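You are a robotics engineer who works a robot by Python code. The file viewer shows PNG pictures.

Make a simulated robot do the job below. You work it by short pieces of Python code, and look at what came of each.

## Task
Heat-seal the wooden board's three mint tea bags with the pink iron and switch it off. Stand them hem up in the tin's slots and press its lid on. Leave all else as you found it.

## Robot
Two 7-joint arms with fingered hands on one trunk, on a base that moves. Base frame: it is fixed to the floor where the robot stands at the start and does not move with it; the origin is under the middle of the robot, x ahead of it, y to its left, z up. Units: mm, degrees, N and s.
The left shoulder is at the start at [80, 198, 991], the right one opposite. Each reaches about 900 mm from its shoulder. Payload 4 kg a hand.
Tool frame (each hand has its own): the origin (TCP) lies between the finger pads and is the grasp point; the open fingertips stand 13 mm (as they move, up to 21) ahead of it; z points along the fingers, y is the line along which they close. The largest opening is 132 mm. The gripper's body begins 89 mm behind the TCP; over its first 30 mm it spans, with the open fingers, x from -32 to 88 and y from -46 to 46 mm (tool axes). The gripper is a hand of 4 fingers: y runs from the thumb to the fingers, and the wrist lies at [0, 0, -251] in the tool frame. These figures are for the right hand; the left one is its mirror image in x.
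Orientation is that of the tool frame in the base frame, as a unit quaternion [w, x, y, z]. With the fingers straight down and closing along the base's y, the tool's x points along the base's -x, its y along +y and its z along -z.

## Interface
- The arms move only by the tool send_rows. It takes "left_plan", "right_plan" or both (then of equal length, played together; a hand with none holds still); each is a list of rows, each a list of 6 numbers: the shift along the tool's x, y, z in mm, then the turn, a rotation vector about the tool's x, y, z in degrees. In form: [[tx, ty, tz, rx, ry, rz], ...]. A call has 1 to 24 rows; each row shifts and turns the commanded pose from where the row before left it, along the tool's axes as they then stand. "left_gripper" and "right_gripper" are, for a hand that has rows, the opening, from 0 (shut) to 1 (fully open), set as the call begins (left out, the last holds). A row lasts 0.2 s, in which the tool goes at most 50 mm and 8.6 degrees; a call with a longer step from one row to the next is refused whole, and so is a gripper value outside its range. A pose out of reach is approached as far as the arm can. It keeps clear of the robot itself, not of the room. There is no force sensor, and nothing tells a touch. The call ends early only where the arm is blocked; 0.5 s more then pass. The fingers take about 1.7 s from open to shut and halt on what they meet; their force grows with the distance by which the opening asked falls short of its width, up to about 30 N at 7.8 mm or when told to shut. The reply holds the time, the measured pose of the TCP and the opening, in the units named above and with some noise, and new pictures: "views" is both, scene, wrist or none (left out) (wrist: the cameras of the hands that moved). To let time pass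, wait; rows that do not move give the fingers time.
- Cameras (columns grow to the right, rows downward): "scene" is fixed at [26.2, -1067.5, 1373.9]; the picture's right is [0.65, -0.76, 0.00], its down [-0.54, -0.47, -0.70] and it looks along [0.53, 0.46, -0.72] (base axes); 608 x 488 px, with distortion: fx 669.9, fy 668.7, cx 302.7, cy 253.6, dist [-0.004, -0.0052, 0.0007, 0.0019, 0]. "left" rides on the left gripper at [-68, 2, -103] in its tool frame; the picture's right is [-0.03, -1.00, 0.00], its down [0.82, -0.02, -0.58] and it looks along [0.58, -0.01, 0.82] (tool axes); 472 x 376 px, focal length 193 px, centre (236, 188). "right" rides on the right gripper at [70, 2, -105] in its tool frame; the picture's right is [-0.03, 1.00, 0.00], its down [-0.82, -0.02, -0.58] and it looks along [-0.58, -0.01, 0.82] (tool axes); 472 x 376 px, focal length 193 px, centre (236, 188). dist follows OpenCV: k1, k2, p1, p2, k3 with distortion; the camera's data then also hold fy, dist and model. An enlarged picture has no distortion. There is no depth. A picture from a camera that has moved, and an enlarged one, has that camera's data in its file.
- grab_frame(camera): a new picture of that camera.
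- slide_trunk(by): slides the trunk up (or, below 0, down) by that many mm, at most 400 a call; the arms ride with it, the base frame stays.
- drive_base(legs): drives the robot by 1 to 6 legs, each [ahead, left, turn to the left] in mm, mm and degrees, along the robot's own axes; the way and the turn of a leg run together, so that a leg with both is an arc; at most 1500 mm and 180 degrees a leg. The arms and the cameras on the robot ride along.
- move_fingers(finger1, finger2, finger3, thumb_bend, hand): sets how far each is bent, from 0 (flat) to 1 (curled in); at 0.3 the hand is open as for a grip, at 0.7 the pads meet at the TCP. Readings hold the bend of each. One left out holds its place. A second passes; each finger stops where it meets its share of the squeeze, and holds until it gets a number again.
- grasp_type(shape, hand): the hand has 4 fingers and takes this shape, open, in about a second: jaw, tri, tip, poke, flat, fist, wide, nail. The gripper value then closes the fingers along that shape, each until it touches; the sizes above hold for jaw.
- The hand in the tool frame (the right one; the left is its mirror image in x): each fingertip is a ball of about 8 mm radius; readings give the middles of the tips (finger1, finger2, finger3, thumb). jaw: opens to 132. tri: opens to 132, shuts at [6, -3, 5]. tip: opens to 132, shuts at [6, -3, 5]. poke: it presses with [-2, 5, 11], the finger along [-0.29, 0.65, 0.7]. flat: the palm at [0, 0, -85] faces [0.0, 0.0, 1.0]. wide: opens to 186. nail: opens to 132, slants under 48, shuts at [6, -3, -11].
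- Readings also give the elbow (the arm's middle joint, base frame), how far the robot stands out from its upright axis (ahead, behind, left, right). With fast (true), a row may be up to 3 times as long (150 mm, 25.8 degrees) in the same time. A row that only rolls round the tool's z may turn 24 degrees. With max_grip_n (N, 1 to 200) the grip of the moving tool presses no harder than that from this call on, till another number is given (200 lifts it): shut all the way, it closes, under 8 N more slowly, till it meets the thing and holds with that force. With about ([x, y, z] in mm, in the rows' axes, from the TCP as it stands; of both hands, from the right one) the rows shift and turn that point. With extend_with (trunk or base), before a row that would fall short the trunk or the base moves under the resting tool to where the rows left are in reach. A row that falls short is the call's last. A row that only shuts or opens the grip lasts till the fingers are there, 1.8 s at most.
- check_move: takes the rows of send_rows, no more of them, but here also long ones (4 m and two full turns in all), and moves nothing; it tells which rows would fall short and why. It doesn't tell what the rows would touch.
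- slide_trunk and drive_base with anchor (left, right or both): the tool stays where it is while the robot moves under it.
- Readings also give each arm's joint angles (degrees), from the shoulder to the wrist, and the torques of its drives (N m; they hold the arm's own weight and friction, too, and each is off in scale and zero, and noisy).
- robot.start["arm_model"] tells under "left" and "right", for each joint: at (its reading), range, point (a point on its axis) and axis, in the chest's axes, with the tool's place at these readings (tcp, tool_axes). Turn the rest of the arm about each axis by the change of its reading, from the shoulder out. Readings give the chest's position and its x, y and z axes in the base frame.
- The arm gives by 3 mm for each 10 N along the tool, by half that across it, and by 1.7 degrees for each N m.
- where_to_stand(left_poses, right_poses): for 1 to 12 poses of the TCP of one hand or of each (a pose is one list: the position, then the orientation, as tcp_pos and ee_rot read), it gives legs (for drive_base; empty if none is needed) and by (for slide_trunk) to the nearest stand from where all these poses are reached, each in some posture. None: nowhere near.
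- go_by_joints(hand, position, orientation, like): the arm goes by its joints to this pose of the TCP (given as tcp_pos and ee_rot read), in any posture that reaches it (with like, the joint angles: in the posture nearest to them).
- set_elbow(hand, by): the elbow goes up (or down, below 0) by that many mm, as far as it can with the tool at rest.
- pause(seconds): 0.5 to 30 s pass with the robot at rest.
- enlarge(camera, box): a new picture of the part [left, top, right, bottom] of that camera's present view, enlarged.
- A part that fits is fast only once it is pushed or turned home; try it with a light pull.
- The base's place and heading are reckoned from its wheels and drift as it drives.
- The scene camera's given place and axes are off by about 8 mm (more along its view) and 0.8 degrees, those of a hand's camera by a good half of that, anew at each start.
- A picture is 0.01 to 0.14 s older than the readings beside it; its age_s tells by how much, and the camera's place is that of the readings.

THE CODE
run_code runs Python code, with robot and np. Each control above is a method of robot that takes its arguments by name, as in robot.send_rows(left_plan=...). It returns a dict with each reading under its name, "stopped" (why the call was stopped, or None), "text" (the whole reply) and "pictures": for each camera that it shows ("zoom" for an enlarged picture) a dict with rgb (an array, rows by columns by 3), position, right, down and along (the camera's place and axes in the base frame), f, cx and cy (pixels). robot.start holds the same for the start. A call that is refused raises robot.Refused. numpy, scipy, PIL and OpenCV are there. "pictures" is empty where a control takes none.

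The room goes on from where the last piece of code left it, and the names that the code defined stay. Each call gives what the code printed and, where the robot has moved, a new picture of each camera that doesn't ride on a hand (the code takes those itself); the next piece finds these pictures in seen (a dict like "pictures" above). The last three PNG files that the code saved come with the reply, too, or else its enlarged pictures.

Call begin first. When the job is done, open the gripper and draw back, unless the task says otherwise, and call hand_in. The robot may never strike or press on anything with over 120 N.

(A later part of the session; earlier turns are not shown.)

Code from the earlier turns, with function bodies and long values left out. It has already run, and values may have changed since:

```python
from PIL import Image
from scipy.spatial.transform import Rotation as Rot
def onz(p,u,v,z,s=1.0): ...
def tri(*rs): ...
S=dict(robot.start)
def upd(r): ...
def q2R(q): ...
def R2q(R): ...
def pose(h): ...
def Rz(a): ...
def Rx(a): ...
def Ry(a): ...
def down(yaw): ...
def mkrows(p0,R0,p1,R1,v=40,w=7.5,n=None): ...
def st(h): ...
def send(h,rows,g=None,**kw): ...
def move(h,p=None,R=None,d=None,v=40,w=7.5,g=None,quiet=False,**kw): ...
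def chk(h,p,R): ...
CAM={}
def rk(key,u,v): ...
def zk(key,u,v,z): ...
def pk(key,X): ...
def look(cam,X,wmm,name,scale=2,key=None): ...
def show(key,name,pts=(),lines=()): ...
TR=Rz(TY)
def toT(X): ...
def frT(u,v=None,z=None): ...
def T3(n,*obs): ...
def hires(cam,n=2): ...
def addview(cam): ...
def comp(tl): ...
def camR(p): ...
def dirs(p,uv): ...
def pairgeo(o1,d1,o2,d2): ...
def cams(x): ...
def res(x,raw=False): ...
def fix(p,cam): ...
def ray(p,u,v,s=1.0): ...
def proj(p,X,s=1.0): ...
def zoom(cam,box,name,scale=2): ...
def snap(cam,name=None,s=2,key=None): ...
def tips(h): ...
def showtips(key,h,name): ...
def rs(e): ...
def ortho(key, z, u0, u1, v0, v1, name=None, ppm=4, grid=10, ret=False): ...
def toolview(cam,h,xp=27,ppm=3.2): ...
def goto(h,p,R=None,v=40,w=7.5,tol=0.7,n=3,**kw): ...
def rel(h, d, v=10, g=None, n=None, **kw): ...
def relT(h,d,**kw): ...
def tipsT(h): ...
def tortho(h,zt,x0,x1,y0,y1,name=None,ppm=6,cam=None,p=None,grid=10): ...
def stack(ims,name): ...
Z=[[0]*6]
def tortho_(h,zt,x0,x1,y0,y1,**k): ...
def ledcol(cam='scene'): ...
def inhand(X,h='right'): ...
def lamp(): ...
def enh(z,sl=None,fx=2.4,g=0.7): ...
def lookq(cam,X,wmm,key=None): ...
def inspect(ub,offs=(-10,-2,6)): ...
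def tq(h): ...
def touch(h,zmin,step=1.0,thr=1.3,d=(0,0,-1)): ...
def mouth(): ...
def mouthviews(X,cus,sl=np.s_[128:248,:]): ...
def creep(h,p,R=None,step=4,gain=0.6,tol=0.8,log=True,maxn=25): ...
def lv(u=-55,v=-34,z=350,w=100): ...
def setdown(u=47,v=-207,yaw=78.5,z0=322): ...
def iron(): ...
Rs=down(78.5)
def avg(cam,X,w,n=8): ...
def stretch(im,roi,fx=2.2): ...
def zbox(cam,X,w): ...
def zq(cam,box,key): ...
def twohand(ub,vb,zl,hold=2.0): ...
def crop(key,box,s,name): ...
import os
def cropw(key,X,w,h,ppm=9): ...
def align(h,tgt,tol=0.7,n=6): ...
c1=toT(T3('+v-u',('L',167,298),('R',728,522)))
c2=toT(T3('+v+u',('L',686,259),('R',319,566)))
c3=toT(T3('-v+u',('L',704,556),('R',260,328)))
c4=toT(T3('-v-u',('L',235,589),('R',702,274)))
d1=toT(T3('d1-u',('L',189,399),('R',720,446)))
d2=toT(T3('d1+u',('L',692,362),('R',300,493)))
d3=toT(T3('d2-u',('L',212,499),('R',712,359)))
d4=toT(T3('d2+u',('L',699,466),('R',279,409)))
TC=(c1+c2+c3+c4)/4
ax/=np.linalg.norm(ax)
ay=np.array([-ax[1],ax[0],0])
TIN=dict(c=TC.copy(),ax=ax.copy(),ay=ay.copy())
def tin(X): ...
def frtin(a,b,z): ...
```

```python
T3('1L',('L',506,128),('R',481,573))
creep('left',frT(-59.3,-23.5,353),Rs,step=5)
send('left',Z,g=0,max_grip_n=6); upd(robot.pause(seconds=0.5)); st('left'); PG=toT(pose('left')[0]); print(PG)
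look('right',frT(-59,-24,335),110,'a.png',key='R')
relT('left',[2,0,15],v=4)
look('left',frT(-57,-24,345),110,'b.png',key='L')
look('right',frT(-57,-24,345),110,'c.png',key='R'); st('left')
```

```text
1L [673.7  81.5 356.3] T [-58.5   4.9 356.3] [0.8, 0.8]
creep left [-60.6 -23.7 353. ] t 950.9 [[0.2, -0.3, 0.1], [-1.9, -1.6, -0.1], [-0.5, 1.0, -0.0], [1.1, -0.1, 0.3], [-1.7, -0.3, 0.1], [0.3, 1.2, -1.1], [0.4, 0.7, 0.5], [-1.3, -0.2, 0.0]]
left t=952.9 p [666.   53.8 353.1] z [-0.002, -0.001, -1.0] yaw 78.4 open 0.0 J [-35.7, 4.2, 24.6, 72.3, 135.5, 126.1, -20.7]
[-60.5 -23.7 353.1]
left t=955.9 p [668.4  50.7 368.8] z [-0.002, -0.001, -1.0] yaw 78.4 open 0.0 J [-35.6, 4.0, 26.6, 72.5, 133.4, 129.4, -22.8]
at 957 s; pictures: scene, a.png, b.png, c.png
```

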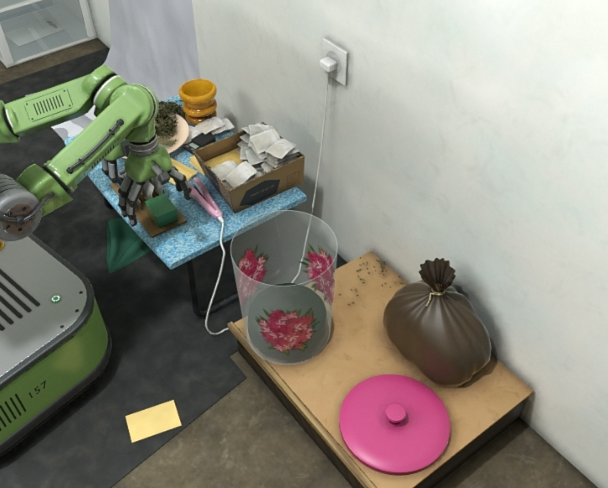

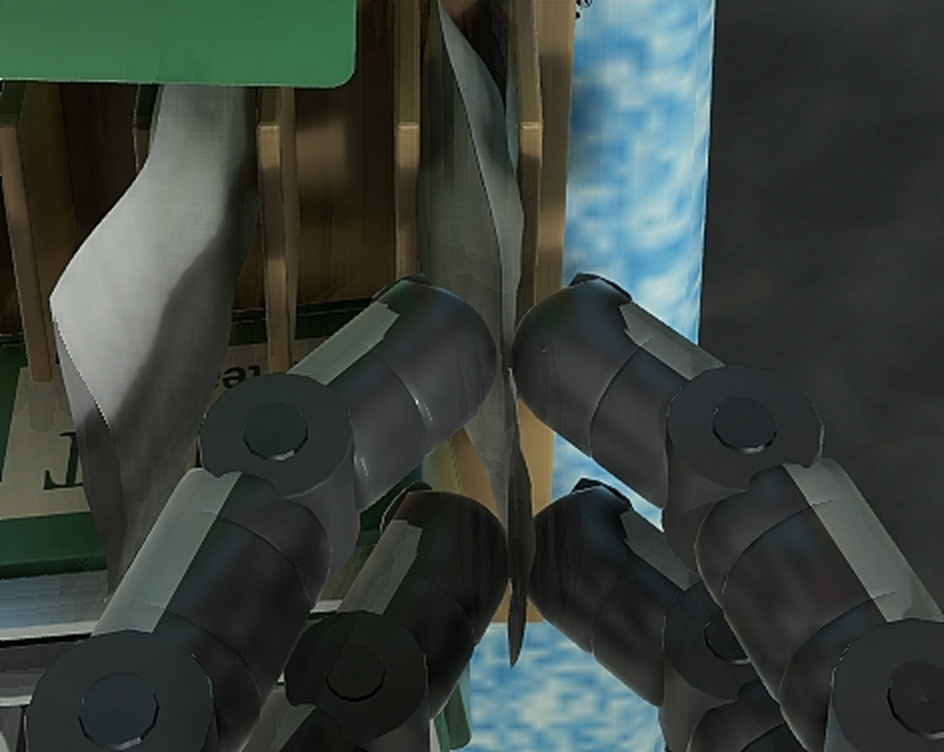

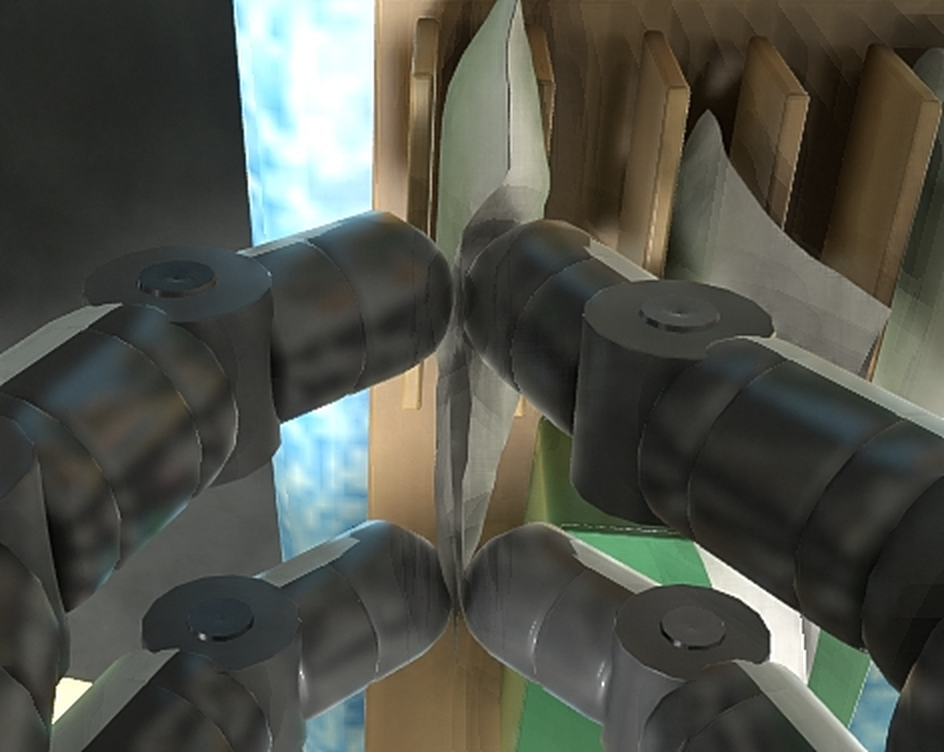

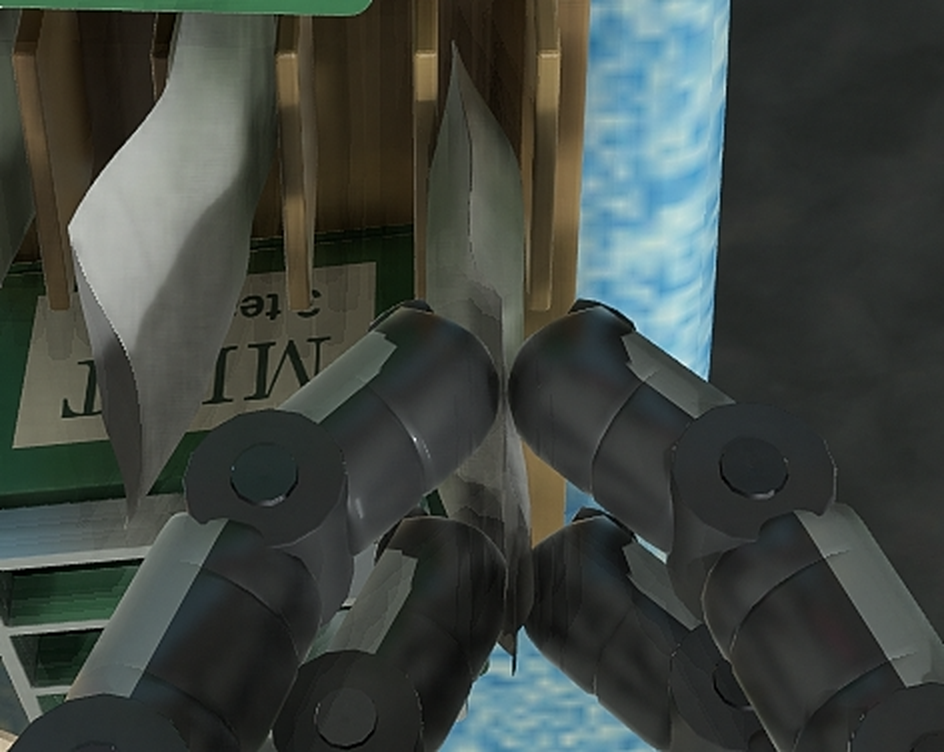

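```python
relT('left',[2,0,25],v=6); relT('left',[0,0,42],v=12)
Rb=down(168.5+6.6)
move('left',p=frtin(0,14.6,432),R=Rb,v=12,w=5)
move('right',p=frT(-25,-95,385),R=Rs,v=20,g=0.9)
look('left',frtin(0,14.6,370),110,'a.png',key='L')
look('right',frtin(0,14.6,380),150,'b.png',key='R')
look('scene',frtin(0,14.6,375),160,'c.png',scale=1.6,key='S')
```

```text
left t=964.8 p [721.3 128.3 433.9] z [0.004, -0.004, -1.0] yaw 175.4 open 0.0 J [-23.5, 9.8, 22.2, 82.8, 116.8, 151.9, 45.3]
right t=966.6 p [685.9 -22.  384.1] z [-0.003, -0.003, -1.0] yaw 78.6 open 119.5 J [-10.7, -15.2, 45.8, 74.6, 130.6, 133.2, -26.9]
at 967 s; pictures: scene, a.png, b.png, c.png
```

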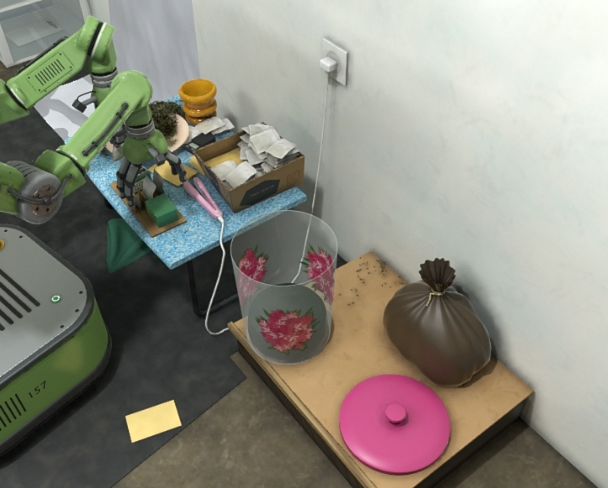

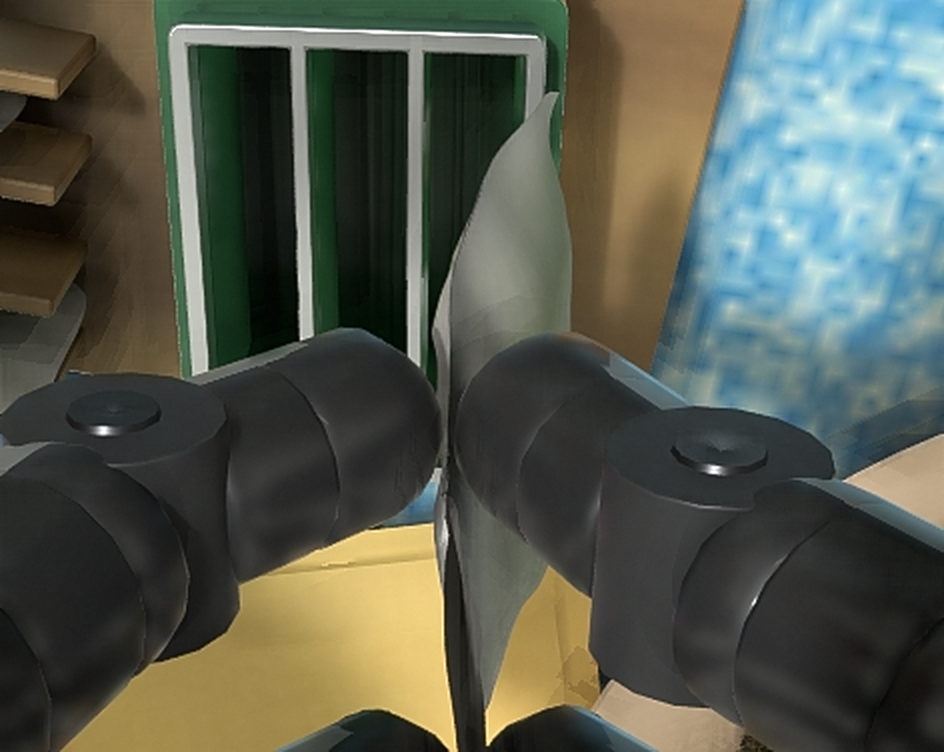

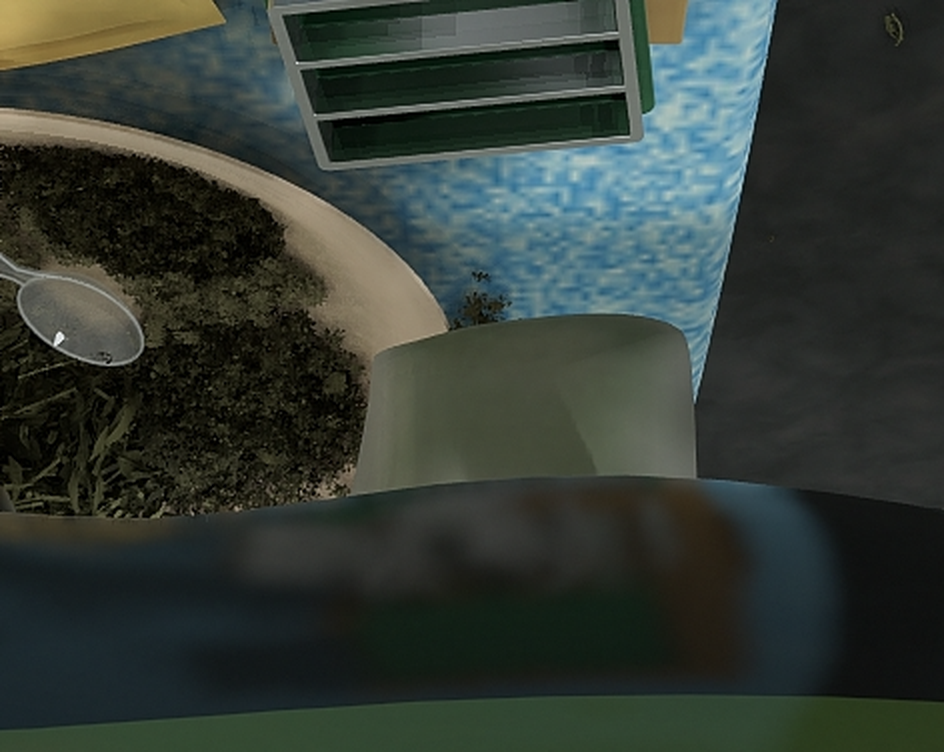

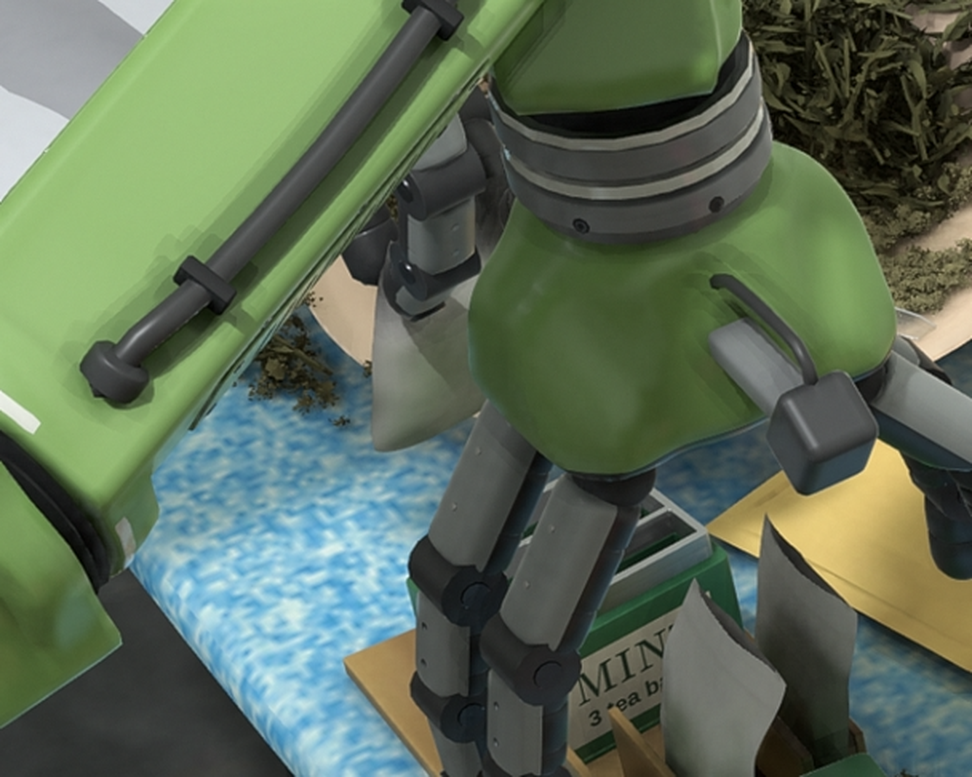

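```python
X=T3('near bottom',('L',556,93),('R',689,332),('S',376,449)); print(tin(X), 'TCP',tin(pose('left')[0]))
for z in (362,366,370): print(z,tin(zk('R',376,355,z)),tin(zk('R',600,314,z)))
for z in (385,395): print(z,tin(zk('L',571,280,z)),tin(zk('L',447,280,z)))
```

```text
near bottom [688.1 137.3 372. ] T [-55.5  62.5 372. ] [0.8, 1.3, 0.6]
[-33.7  21.4 372. ] TCP [  0.2  15.2 433.9]
362 [ 20.9  38.2 362. ] [-20.2  30.6 362. ]
366 [ 19.4  30.8 366. ] [-20.4  23.4 366. ]
370 [ 18.   23.4 370. ] [-20.7  16.2 370. ]
385 [-17.7  23.7 385. ] [-17.2  10.9 385. ]
395 [-21.2  23.  395. ] [-20.8  10.9 395. ]
at 967 s; pictures: none, as the robot has not moved
```

```python
CAM['R0']=CAM['R']
move('right',p=frT(-20,-130,420),R=Rs,v=25,quiet=True)
Rv=TR@Rot.from_euler('x',25,degrees=True).as_matrix()@TR.T@Rs
move('right',p=frT(40,-90,410),R=Rv,v=25,g=0.75)
look('right',frtin(0,18,385),130,'b.png',key='R')
look('scene',frtin(0,18,385),140,'c.png',scale=1.6,key='S')
```

```text
right t=969.4 p [754.2 -31.  410.3] z [0.083, 0.42, -0.904] yaw 78.5 open 96.6 J [6.5, -3.7, 38.3, 70.6, 160.6, 127.1, -34.0]
at 969 s; pictures: scene, b.png, c.png
```

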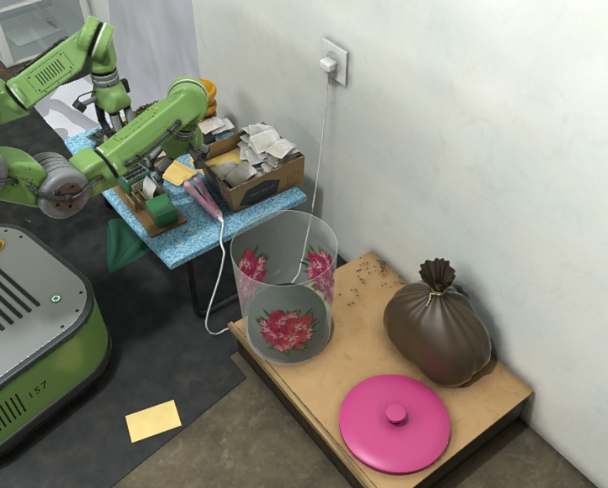

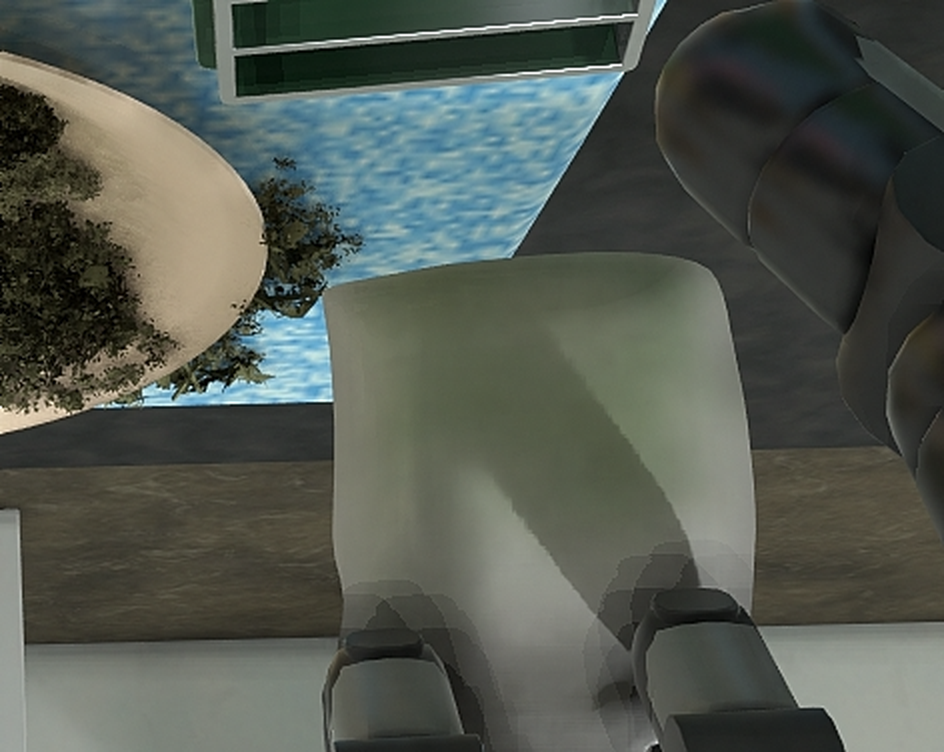

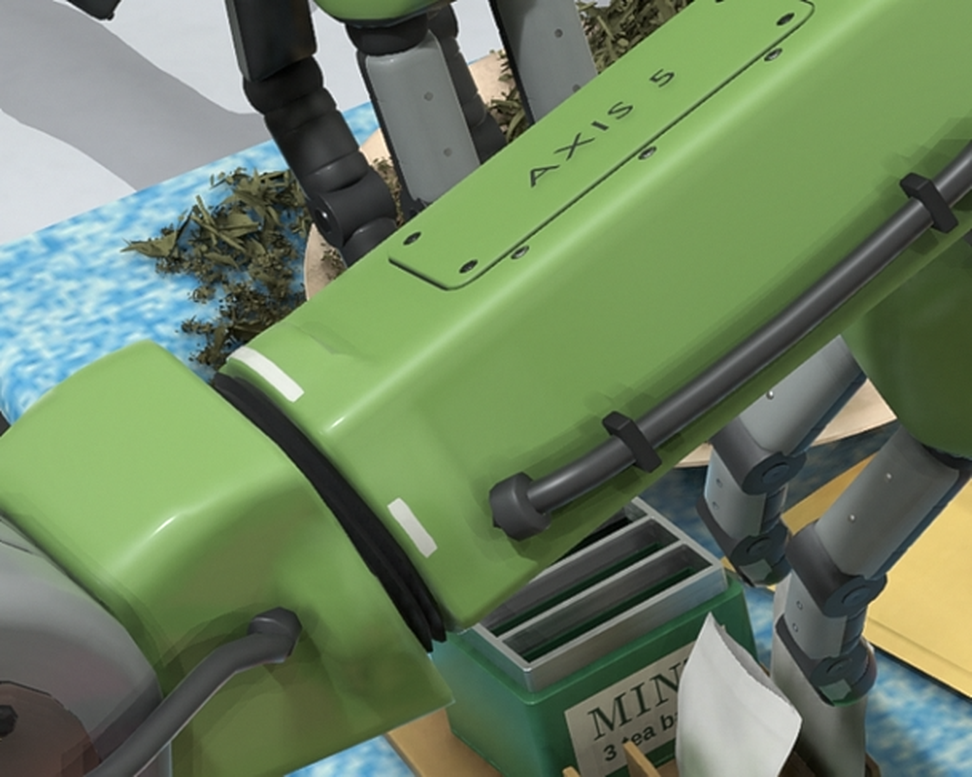

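```python
print(tin(T3('far bottom',('R',324,289),('R0',376,355)))); print(tin(T3('near bottom',('R',716,275),('R0',689,332),('L',556,93))))
def onb(key,x,y,b):
    o,d=rk(key,x,y); n=TR@TIN['ay']; p0=frtin(0,b,0); t=((p0-o)@n)/(d@n); return tin(o+t*d)
for x,y,b in [(324,289,23),(333,420,21),(334,540,18),(345,620,16),(716,275,21),(745,420,19),(756,520,17),(752,615,16),(520,258,19),(620,252,19)]: print((x,y),onb('R',x,y,b))
```

```text
far bottom [740.9 140.  366. ] T [ -4.3  75.7 366. ] [1.1, 1.1]
[ 18.7  28.7 366. ]
near bottom [687.4 137.2 371. ] T [-56.2  62.2 371. ] [1.5, 0.5, 1.7]
[-34.4  21.3 371. ]
(324, 289) [ 18.6  23.  367.3]
(333, 420) [ 19.6  21.  387.7]
(334, 540) [ 21.5  18.  405.3]
(345, 620) [ 21.3  16.  416.4]
(716, 275) [-35.6  21.  370.2]
(745, 420) [-34.7  19.  392.1]
(756, 520) [-32.7  17.  406.2]
(752, 615) [-29.5  16.  418.5]
(520, 258) [ -9.   19.  366.3]
(620, 252) [-22.8  19.  366.5]
at 969 s; pictures: none, as the robot has not moved
```

```python
RT=TR@np.column_stack([TIN['ax'],TIN['ay'],[0,0,1]])
def Rtin(rx,ry,rz): return RT@Rot.from_euler('xyz',[rx,ry,rz],degrees=True).as_matrix()@RT.T@Rb
R1=Rtin(-4.5,-6.7,-3)
move('right',p=frT(-10,-80,395),R=TR@Rot.from_euler('x',15,degrees=True).as_matrix()@TR.T@Rs,v=20,quiet=True)
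goto('left',frtin(0,14.6,425),R1,v=6,w=2,n=1)
creep('left',frtin(0,14.6,407),R1,step=5); print(tin(pose('left')[0]))
look('left',frtin(0,14.6,345),90,'a.png',key='L')
look('right',frtin(0,14.6,352),110,'b.png',key='R')
```

```text
POS ERR [-2.6 -3.4  0. ]
left t=973.3 p [719.6 126.2 423.8] z [0.107, -0.092, -0.99] yaw 171.6 open 0.0 J [-22.3, 6.2, 17.2, 92.7, 129.6, 138.7, 51.8]
   err [-1.5 -1.4 -1.2] T [-22.4  57.9 423.8]
creep left [-21.5  58.9 405.4] t 979.9 [[-0.2, 0.8, 1.4], [1.3, 0.7, 0.4], [-0.7, 1.0, -1.3], [-1.2, -0.4, 0.0], [0.0, -0.4, -0.9], [1.5, -0.1, 1.2], [-0.2, -0.6, -1.6]]
[ -0.3  14.  405.4]
at 983 s; pictures: scene, a.png, b.png
```

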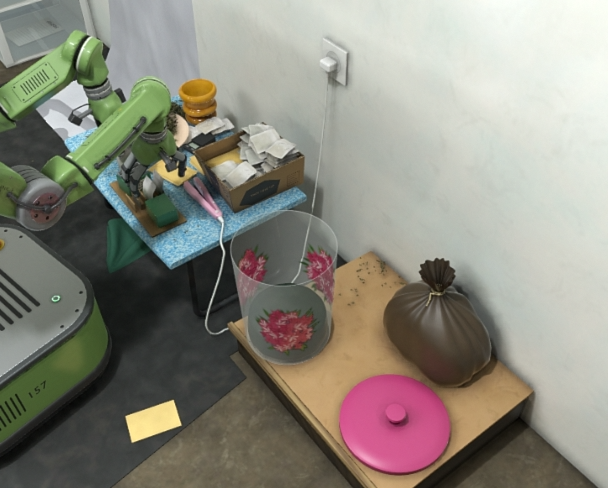

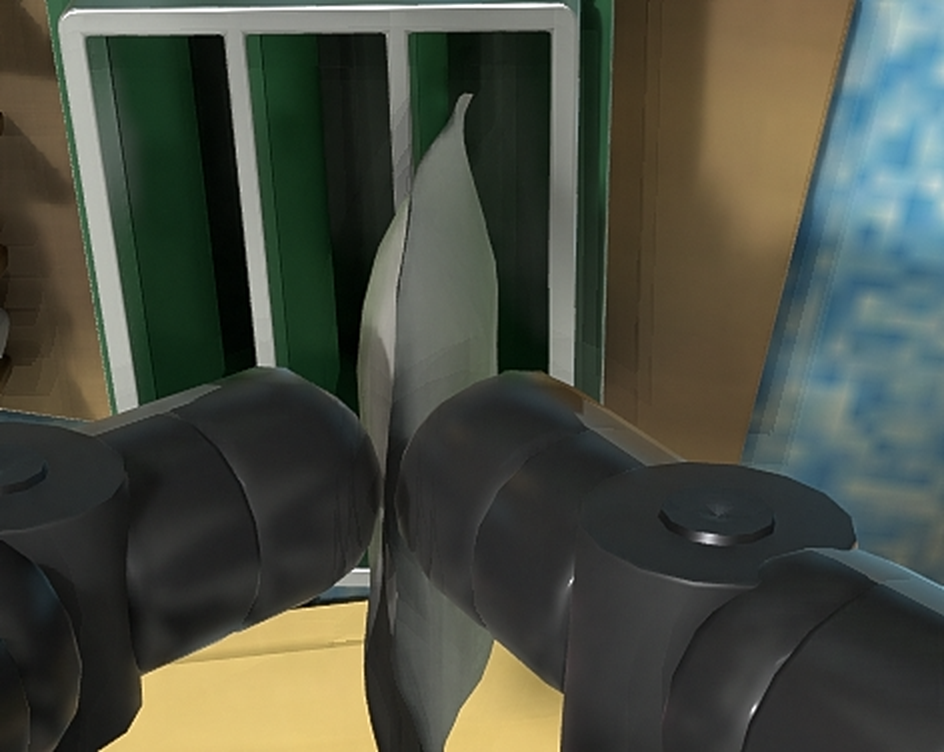

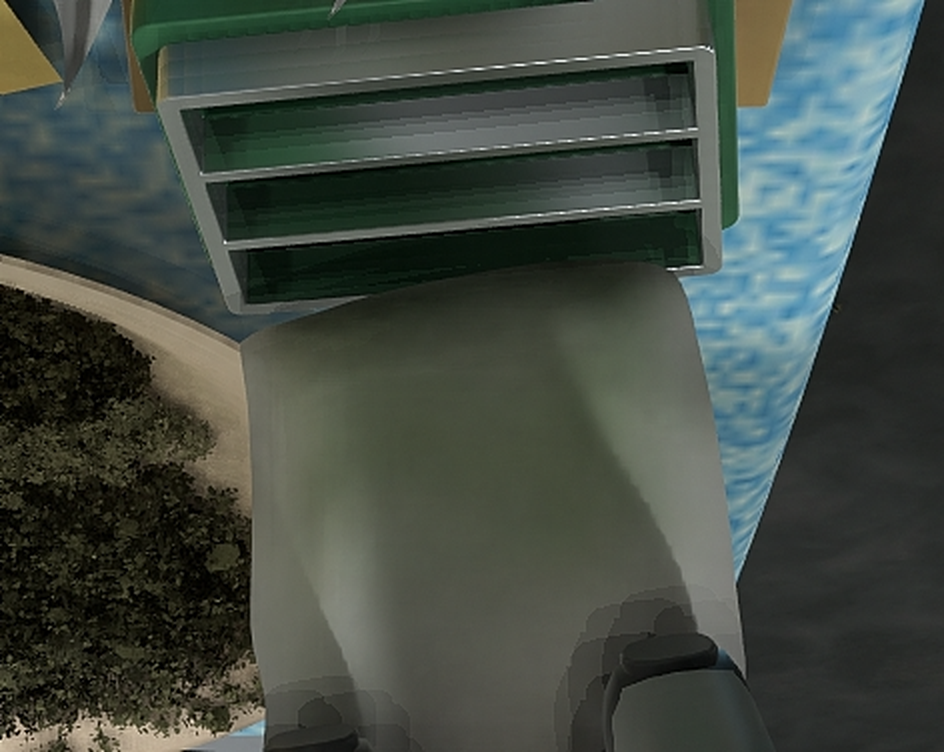

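```python
print(tin(T3('near bottom',('R',680,280),('L',468,94))))
for z in (338,340,342,344): print(z,tin(zk('R',240,344,z)),tin(zk('R',480,273,z)),tin(zk('L',468,94,z)))
for z in (355,365): print(z,tin(zk('L',498,330,z)),tin(zk('L',358,330,z)))
for x,y,b in [(240,344,17),(252,500,15),(252,620,14),(680,280,14),(712,400,12),(735,580,12)]: print((x,y),onb('R',x,y,b))
move('right',p=frT(60,-60,420),R=TR@Rot.from_euler('x',-5,degrees=True).as_matrix()@TR.T@Rs,v=20,quiet=True)
CAM['R0']=CAM['R']; look('right',frtin(10,14.6,345),110,'b.png',key='R')
```

```text
near bottom [695.8 128.7 340.5] T [-46.2  55.6 340.5] [0.5, 0.5]
[-25.3  13.6 340.5]
338 [ 30.3  24.6 338. ] [ -1.1  12.6 338. ] [-24.9  13.3 338. ]
340 [ 29.7  21.2 340. ] [ -1.3   9.3 340. ] [-25.6  13.4 340. ]
342 [ 29.1  17.7 342. ] [ -1.5   6.1 342. ] [-26.4  13.5 342. ]
344 [ 28.4  14.3 344. ] [ -1.8   2.8 344. ] [-27.1  13.7 344. ]
355 [-10.6  16.7 355. ] [-10.5   4.3 355. ]
365 [-15.6  17.2 365. ] [-15.5   5.6 365. ]
(240, 344) [ 28.9  17.  342.4]
(252, 500) [ 26.8  15.  364.1]
(252, 620) [ 26.5  14.  379. ]
(680, 280) [-24.8  14.  340.4]
(712, 400) [-26.6  12.  357.6]
(735, 580) [-26.6  12.  379.1]
at 988 s; pictures: scene, b.png
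```

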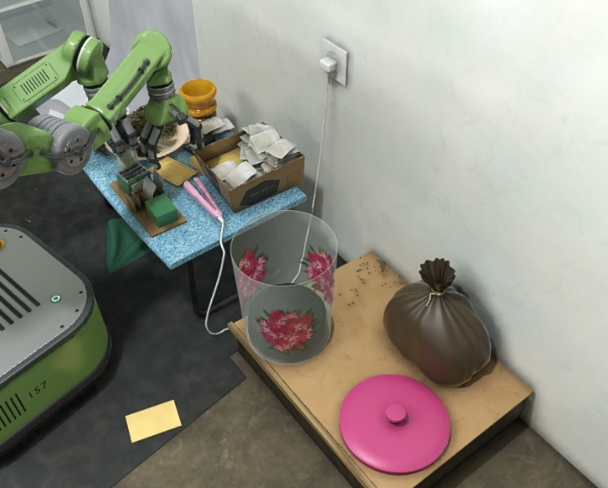

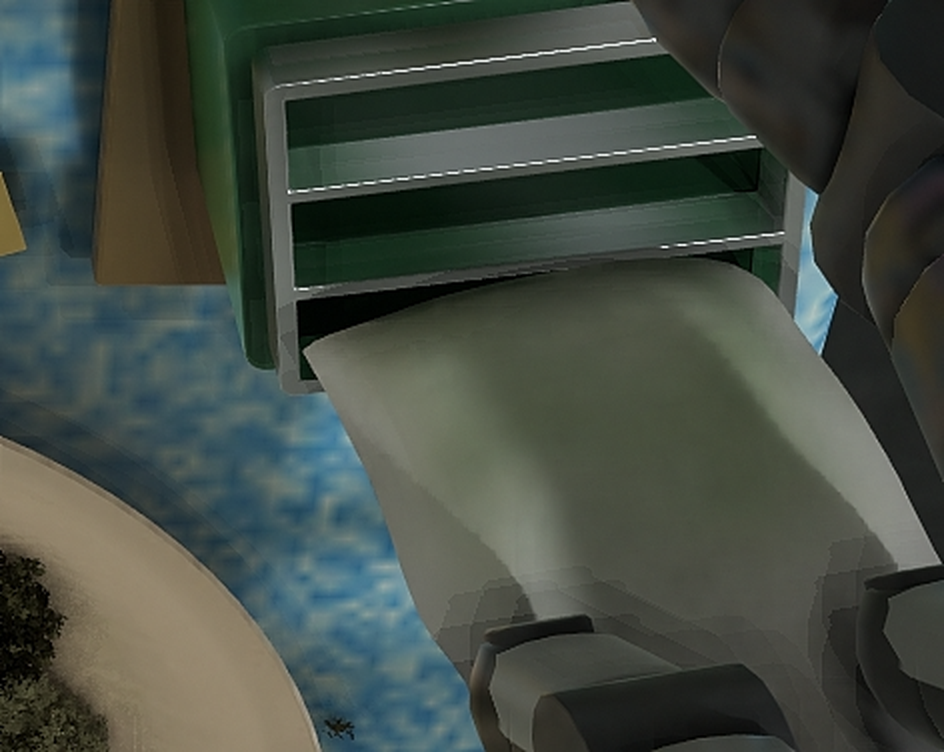

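```python
print(tin(T3('far bottom',('R',304,349),('R0',240,344))))
for z in (338,340,342): print(z,tin(zk('R',304,349,z)),tin(zk('R',560,268,z)))
```

```text
far bottom [749.1 117.8 346.5] T [  8.2  55.6 346.5] [2.1, 2.1]
[ 28.8   7.3 346.5]
338 [ 29.   13.2 338. ] [ -1.1   5.1 338. ]
340 [ 29.4  11.4 340. ] [ -0.5   3.3 340. ]
342 [ 29.7   9.5 342. ] [  0.1   1.5 342. ]
at 988 s; pictures: none, as the robot has not moved
```

```python
print(tin(pose('left')[0]))
ims=[]
for i in range(4):
    z=look('left',frtin(0,14.6,345),90,'x.png',key='L'); ims.append(np.array(Image.open('x.png'))[:480,320:600]); upd(robot.pause(seconds=0.5))
os.remove('x.png')
Image.fromarray(np.hstack(ims)).save('a.png'); print(tin(pose('left')[0]))
look('right',frtin(10,14.6,345),110,'b.png',key='R')
look('scene',frtin(0,14.6,350),120,'c.png',scale=1.6,key='S')
```

```text
[ -0.1  13.9 405.3]
[ -0.   14.  405.3]
at 996 s; pictures: scene, a.png, b.png, c.png
```

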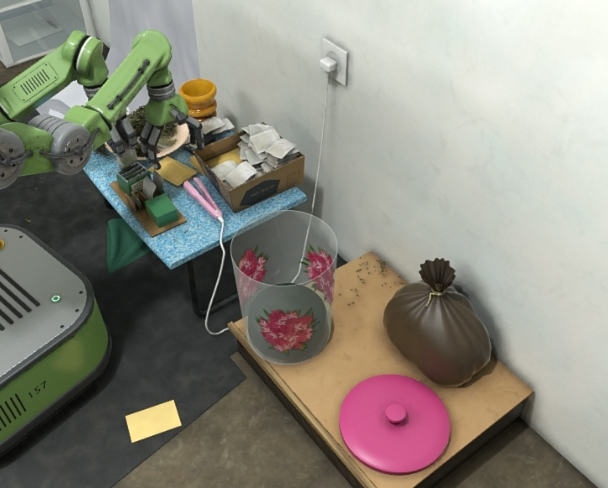

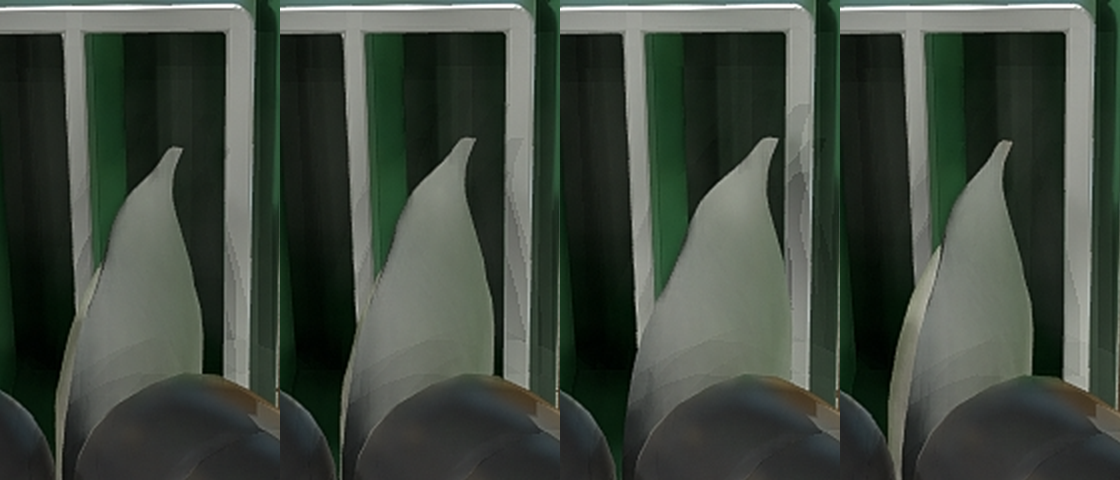

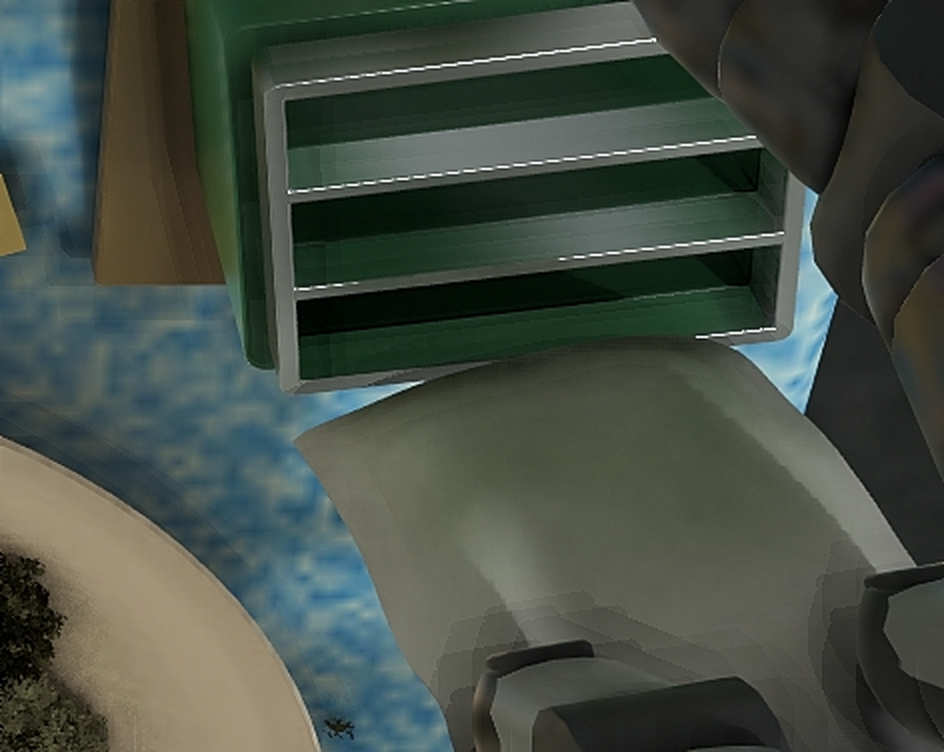

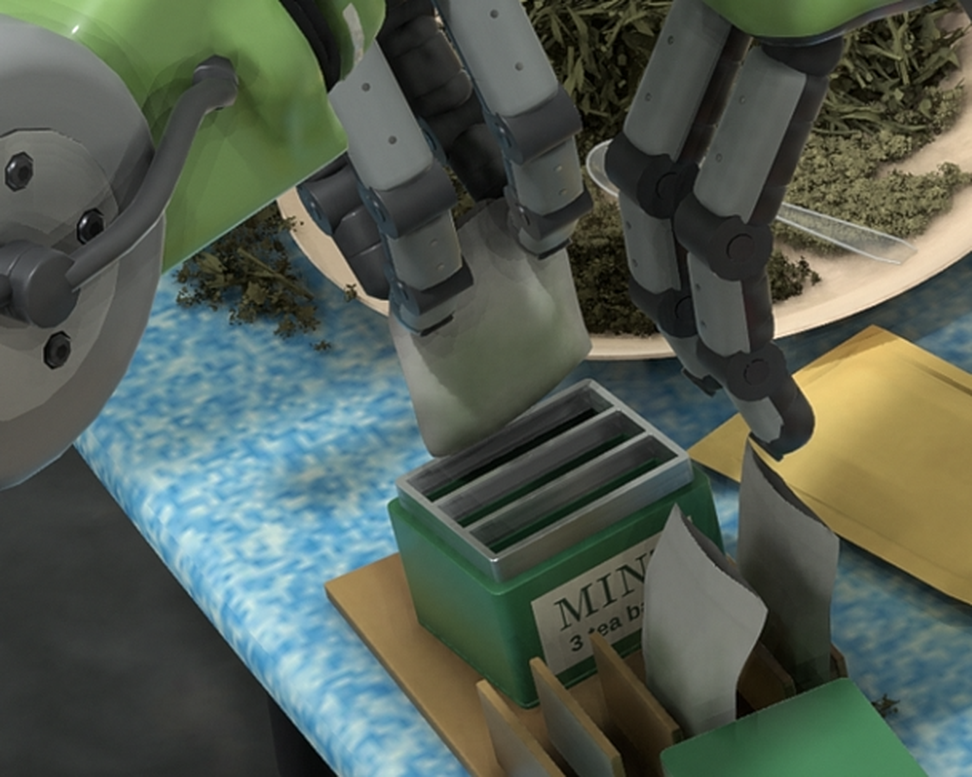

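```python
def series(n=4,dt=0.5,name='a.png',X=None,w=90,sl=np.s_[:480,300:620]):
    X=frtin(0,14.6,345) if X is None else X
    box=zbox('left',X,w); ims=[]
    for i in range(n):
        z=zq('left',box,'L'); im=np.array(Image.fromarray(z['rgb']).resize((944,752),Image.LANCZOS)); ims.append(im[sl])
        upd(robot.pause(seconds=dt)); print(S['time'],S['left_opening'],S['left_fingertips'])
    Image.fromarray(np.hstack(ims)).save(name)
series(3)
send('left',Z,g=0,max_grip_n=2.5)
series(4,name='b.png')
look('scene',frtin(0,14.6,350),120,'c.png',scale=1.6,key='S')
```

```text
996.6 0.0 [[-17.4, 11.0, 8.2], [18.1, 9.6, 7.2], [18.0, -7.3, 6.2], [-18.6, -4.6, 5.9]]
997.7 0.0 [[-17.4, 11.0, 8.2], [18.1, 9.2, 6.5], [18.0, -7.3, 6.2], [-18.6, -4.6, 5.9]]
998.5 0.0 [[-17.4, 11.0, 8.2], [18.1, 9.2, 6.5], [18.0, -7.3, 6.2], [-18.6, -4.6, 5.9]]
1000.6 0.0 [[-17.4, 11.4, 7.7], [17.8, 9.7, 6.9], [18.0, -7.3, 6.2], [-18.8, -6.0, 6.9]]
1001.1 0.0 [[-17.4, 11.4, 7.7], [18.3, 9.0, 6.8], [17.4, -7.5, 7.0], [-18.8, -6.0, 6.9]]
1001.8 0.0 [[-17.4, 11.4, 7.7], [18.3, 9.0, 6.8], [17.5, -7.0, 6.7], [-18.8, -6.0, 6.9]]
1003.3 0.0 [[-17.4, 11.4, 7.7], [18.3, 9.0, 6.8], [17.5, -7.0, 6.7], [-18.8, -6.0, 6.9]]
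at 1005 s; pictures: scene, a.png, b.png, c.png
```

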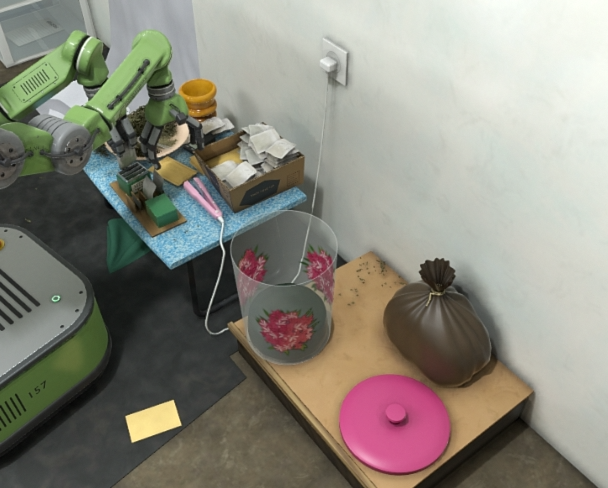

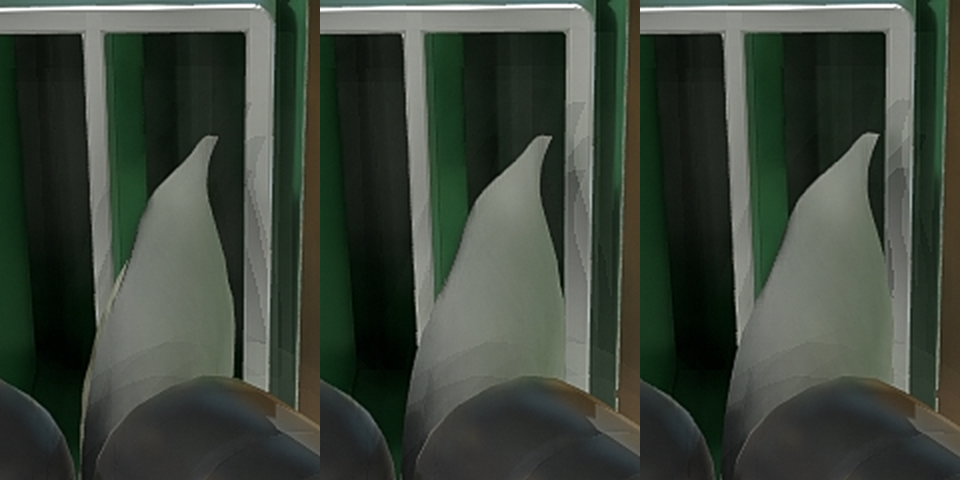

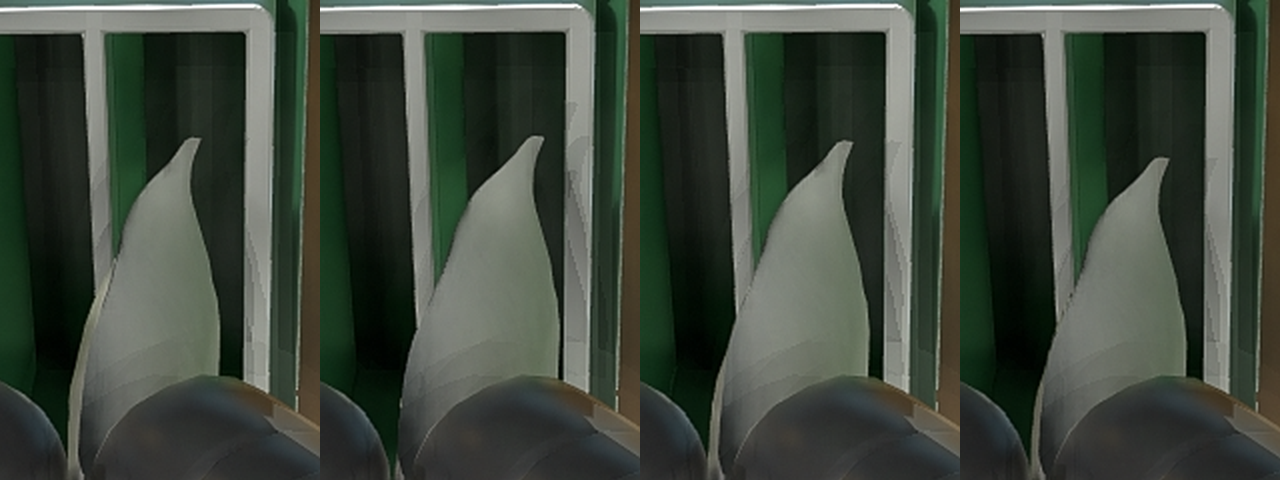

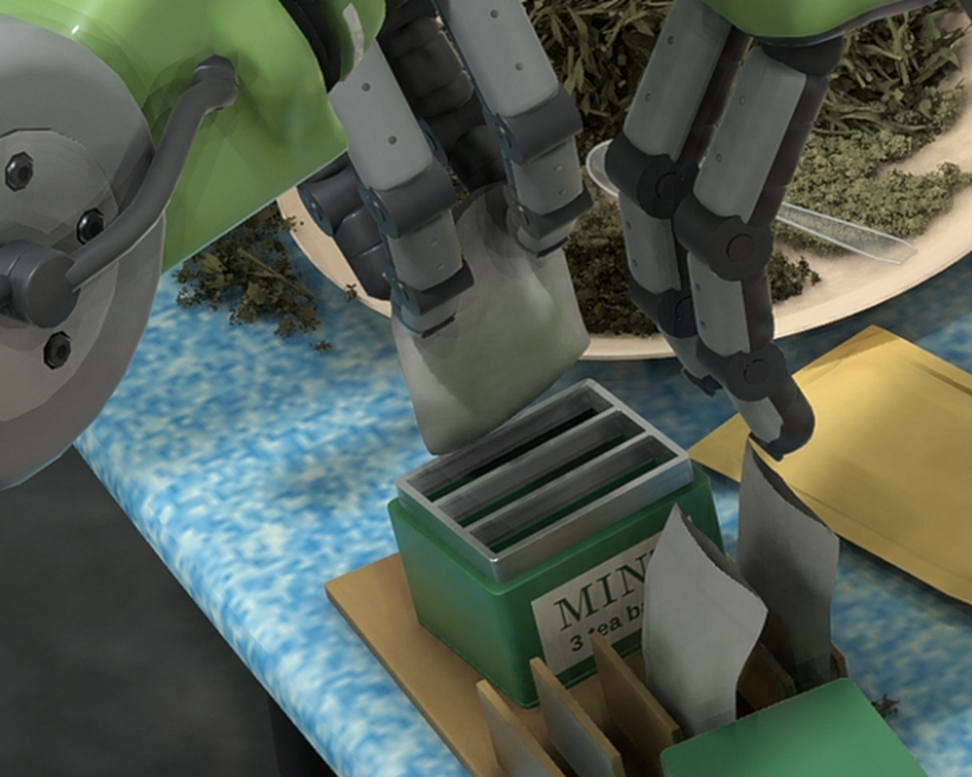

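```python
look('right',frtin(10,14.6,345),110,'b.png',key='R')
look('left',frtin(0,14.6,345),90,'a.png',key='L')
look('scene',frtin(0,14.6,350),120,'c.png',scale=1.6,key='S')
```

```text
at 1005 s; pictures: b.png, a.png, c.png
```

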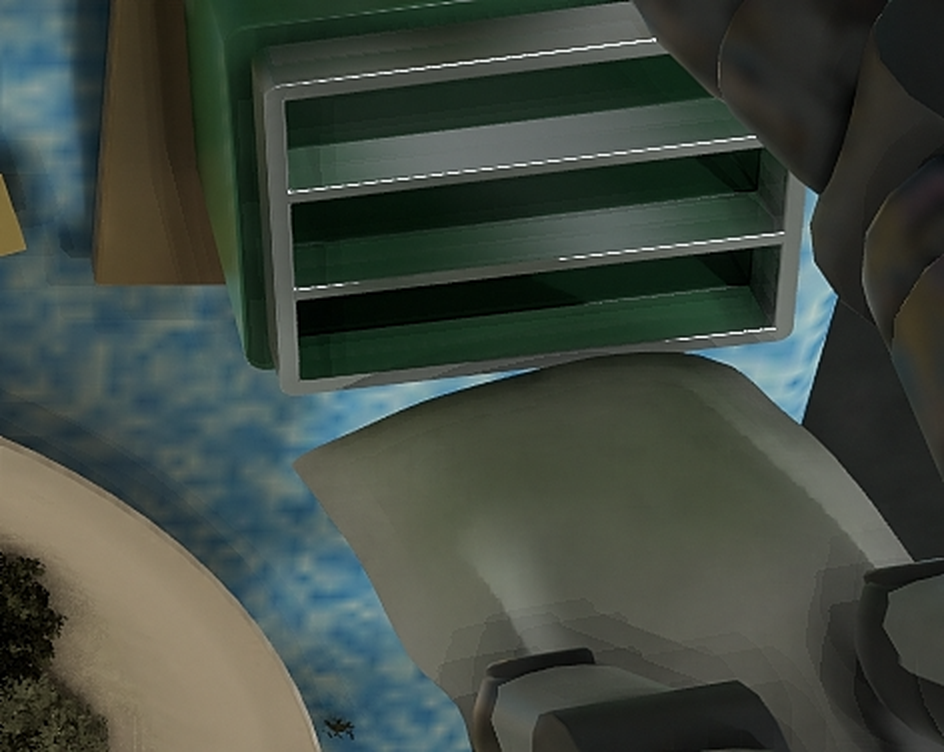

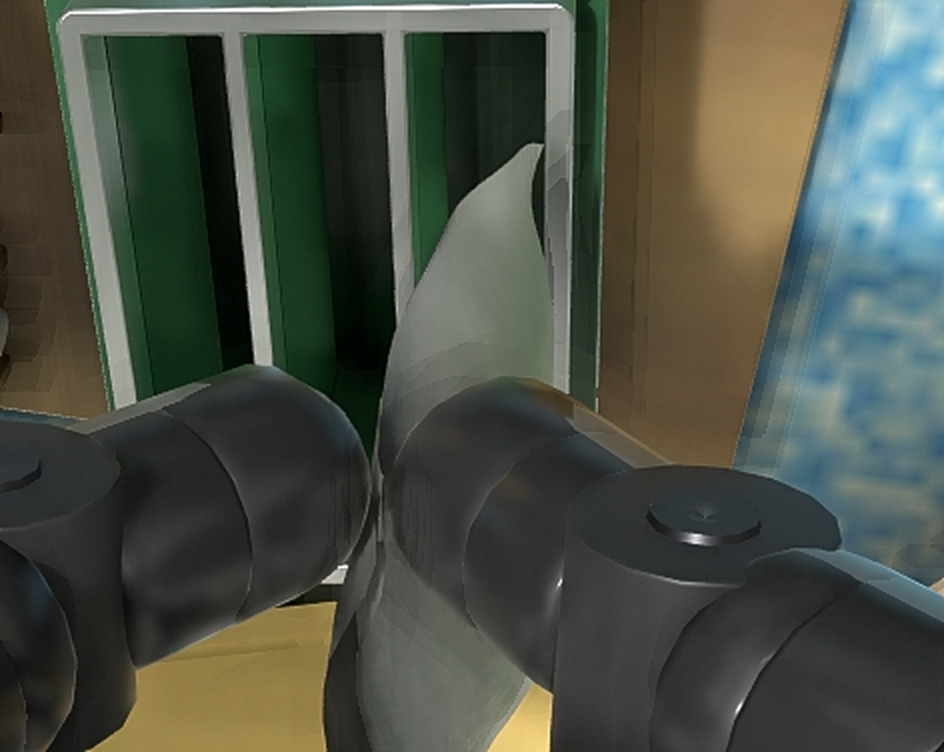

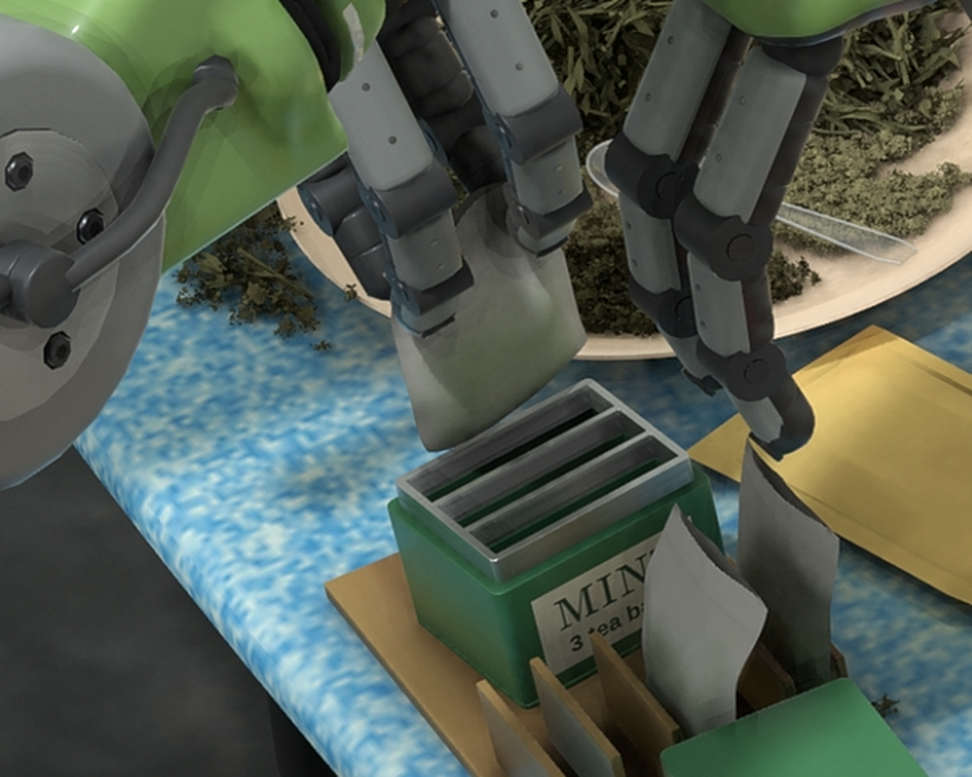

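```python
n_=tin(T3('near',('L',536,144),('S',428,450),('R',735,370))); f_=tin(T3('far',('R',293,464),('S',587,340))); print(n_,f_)
P=tin(pose('left')[0]); c=(n_+f_)/2
da=-c[0]; db=14.6-(c[1]-2.0); print('shift',da,db)
if abs(da)<8 and abs(db)<12:
    rel('left',frtin(P[0]+da,P[1]+db,P[2])-pose('left')[0],n=2)
    rel('left',[0,0,-(min(n_[2],f_[2])-338)],n=2)
look('right',frtin(10,14.6,345),110,'b.png',key='R')
look('left',frtin(0,14.6,340),90,'a.png',key='L')
look('scene',frtin(0,14.6,350),120,'c.png',scale=1.6,key='S'); print(tin(pose('left')[0]))
```

```text
near [700.6 134.7 341.2] T [-42.7  62.5 341.2] [0.6, 0.8, 0.8]
far [754.1 132.2 347.1] T [ 10.2  70.7 347.1] [0.4, 0.4]
[-21.   20.  341.2] [ 32.5  22.  347.1]
shift -5.75 -4.4
[ -4.3   9.5 404.6]
at 1007 s; pictures: scene, b.png, a.png, c.png
```

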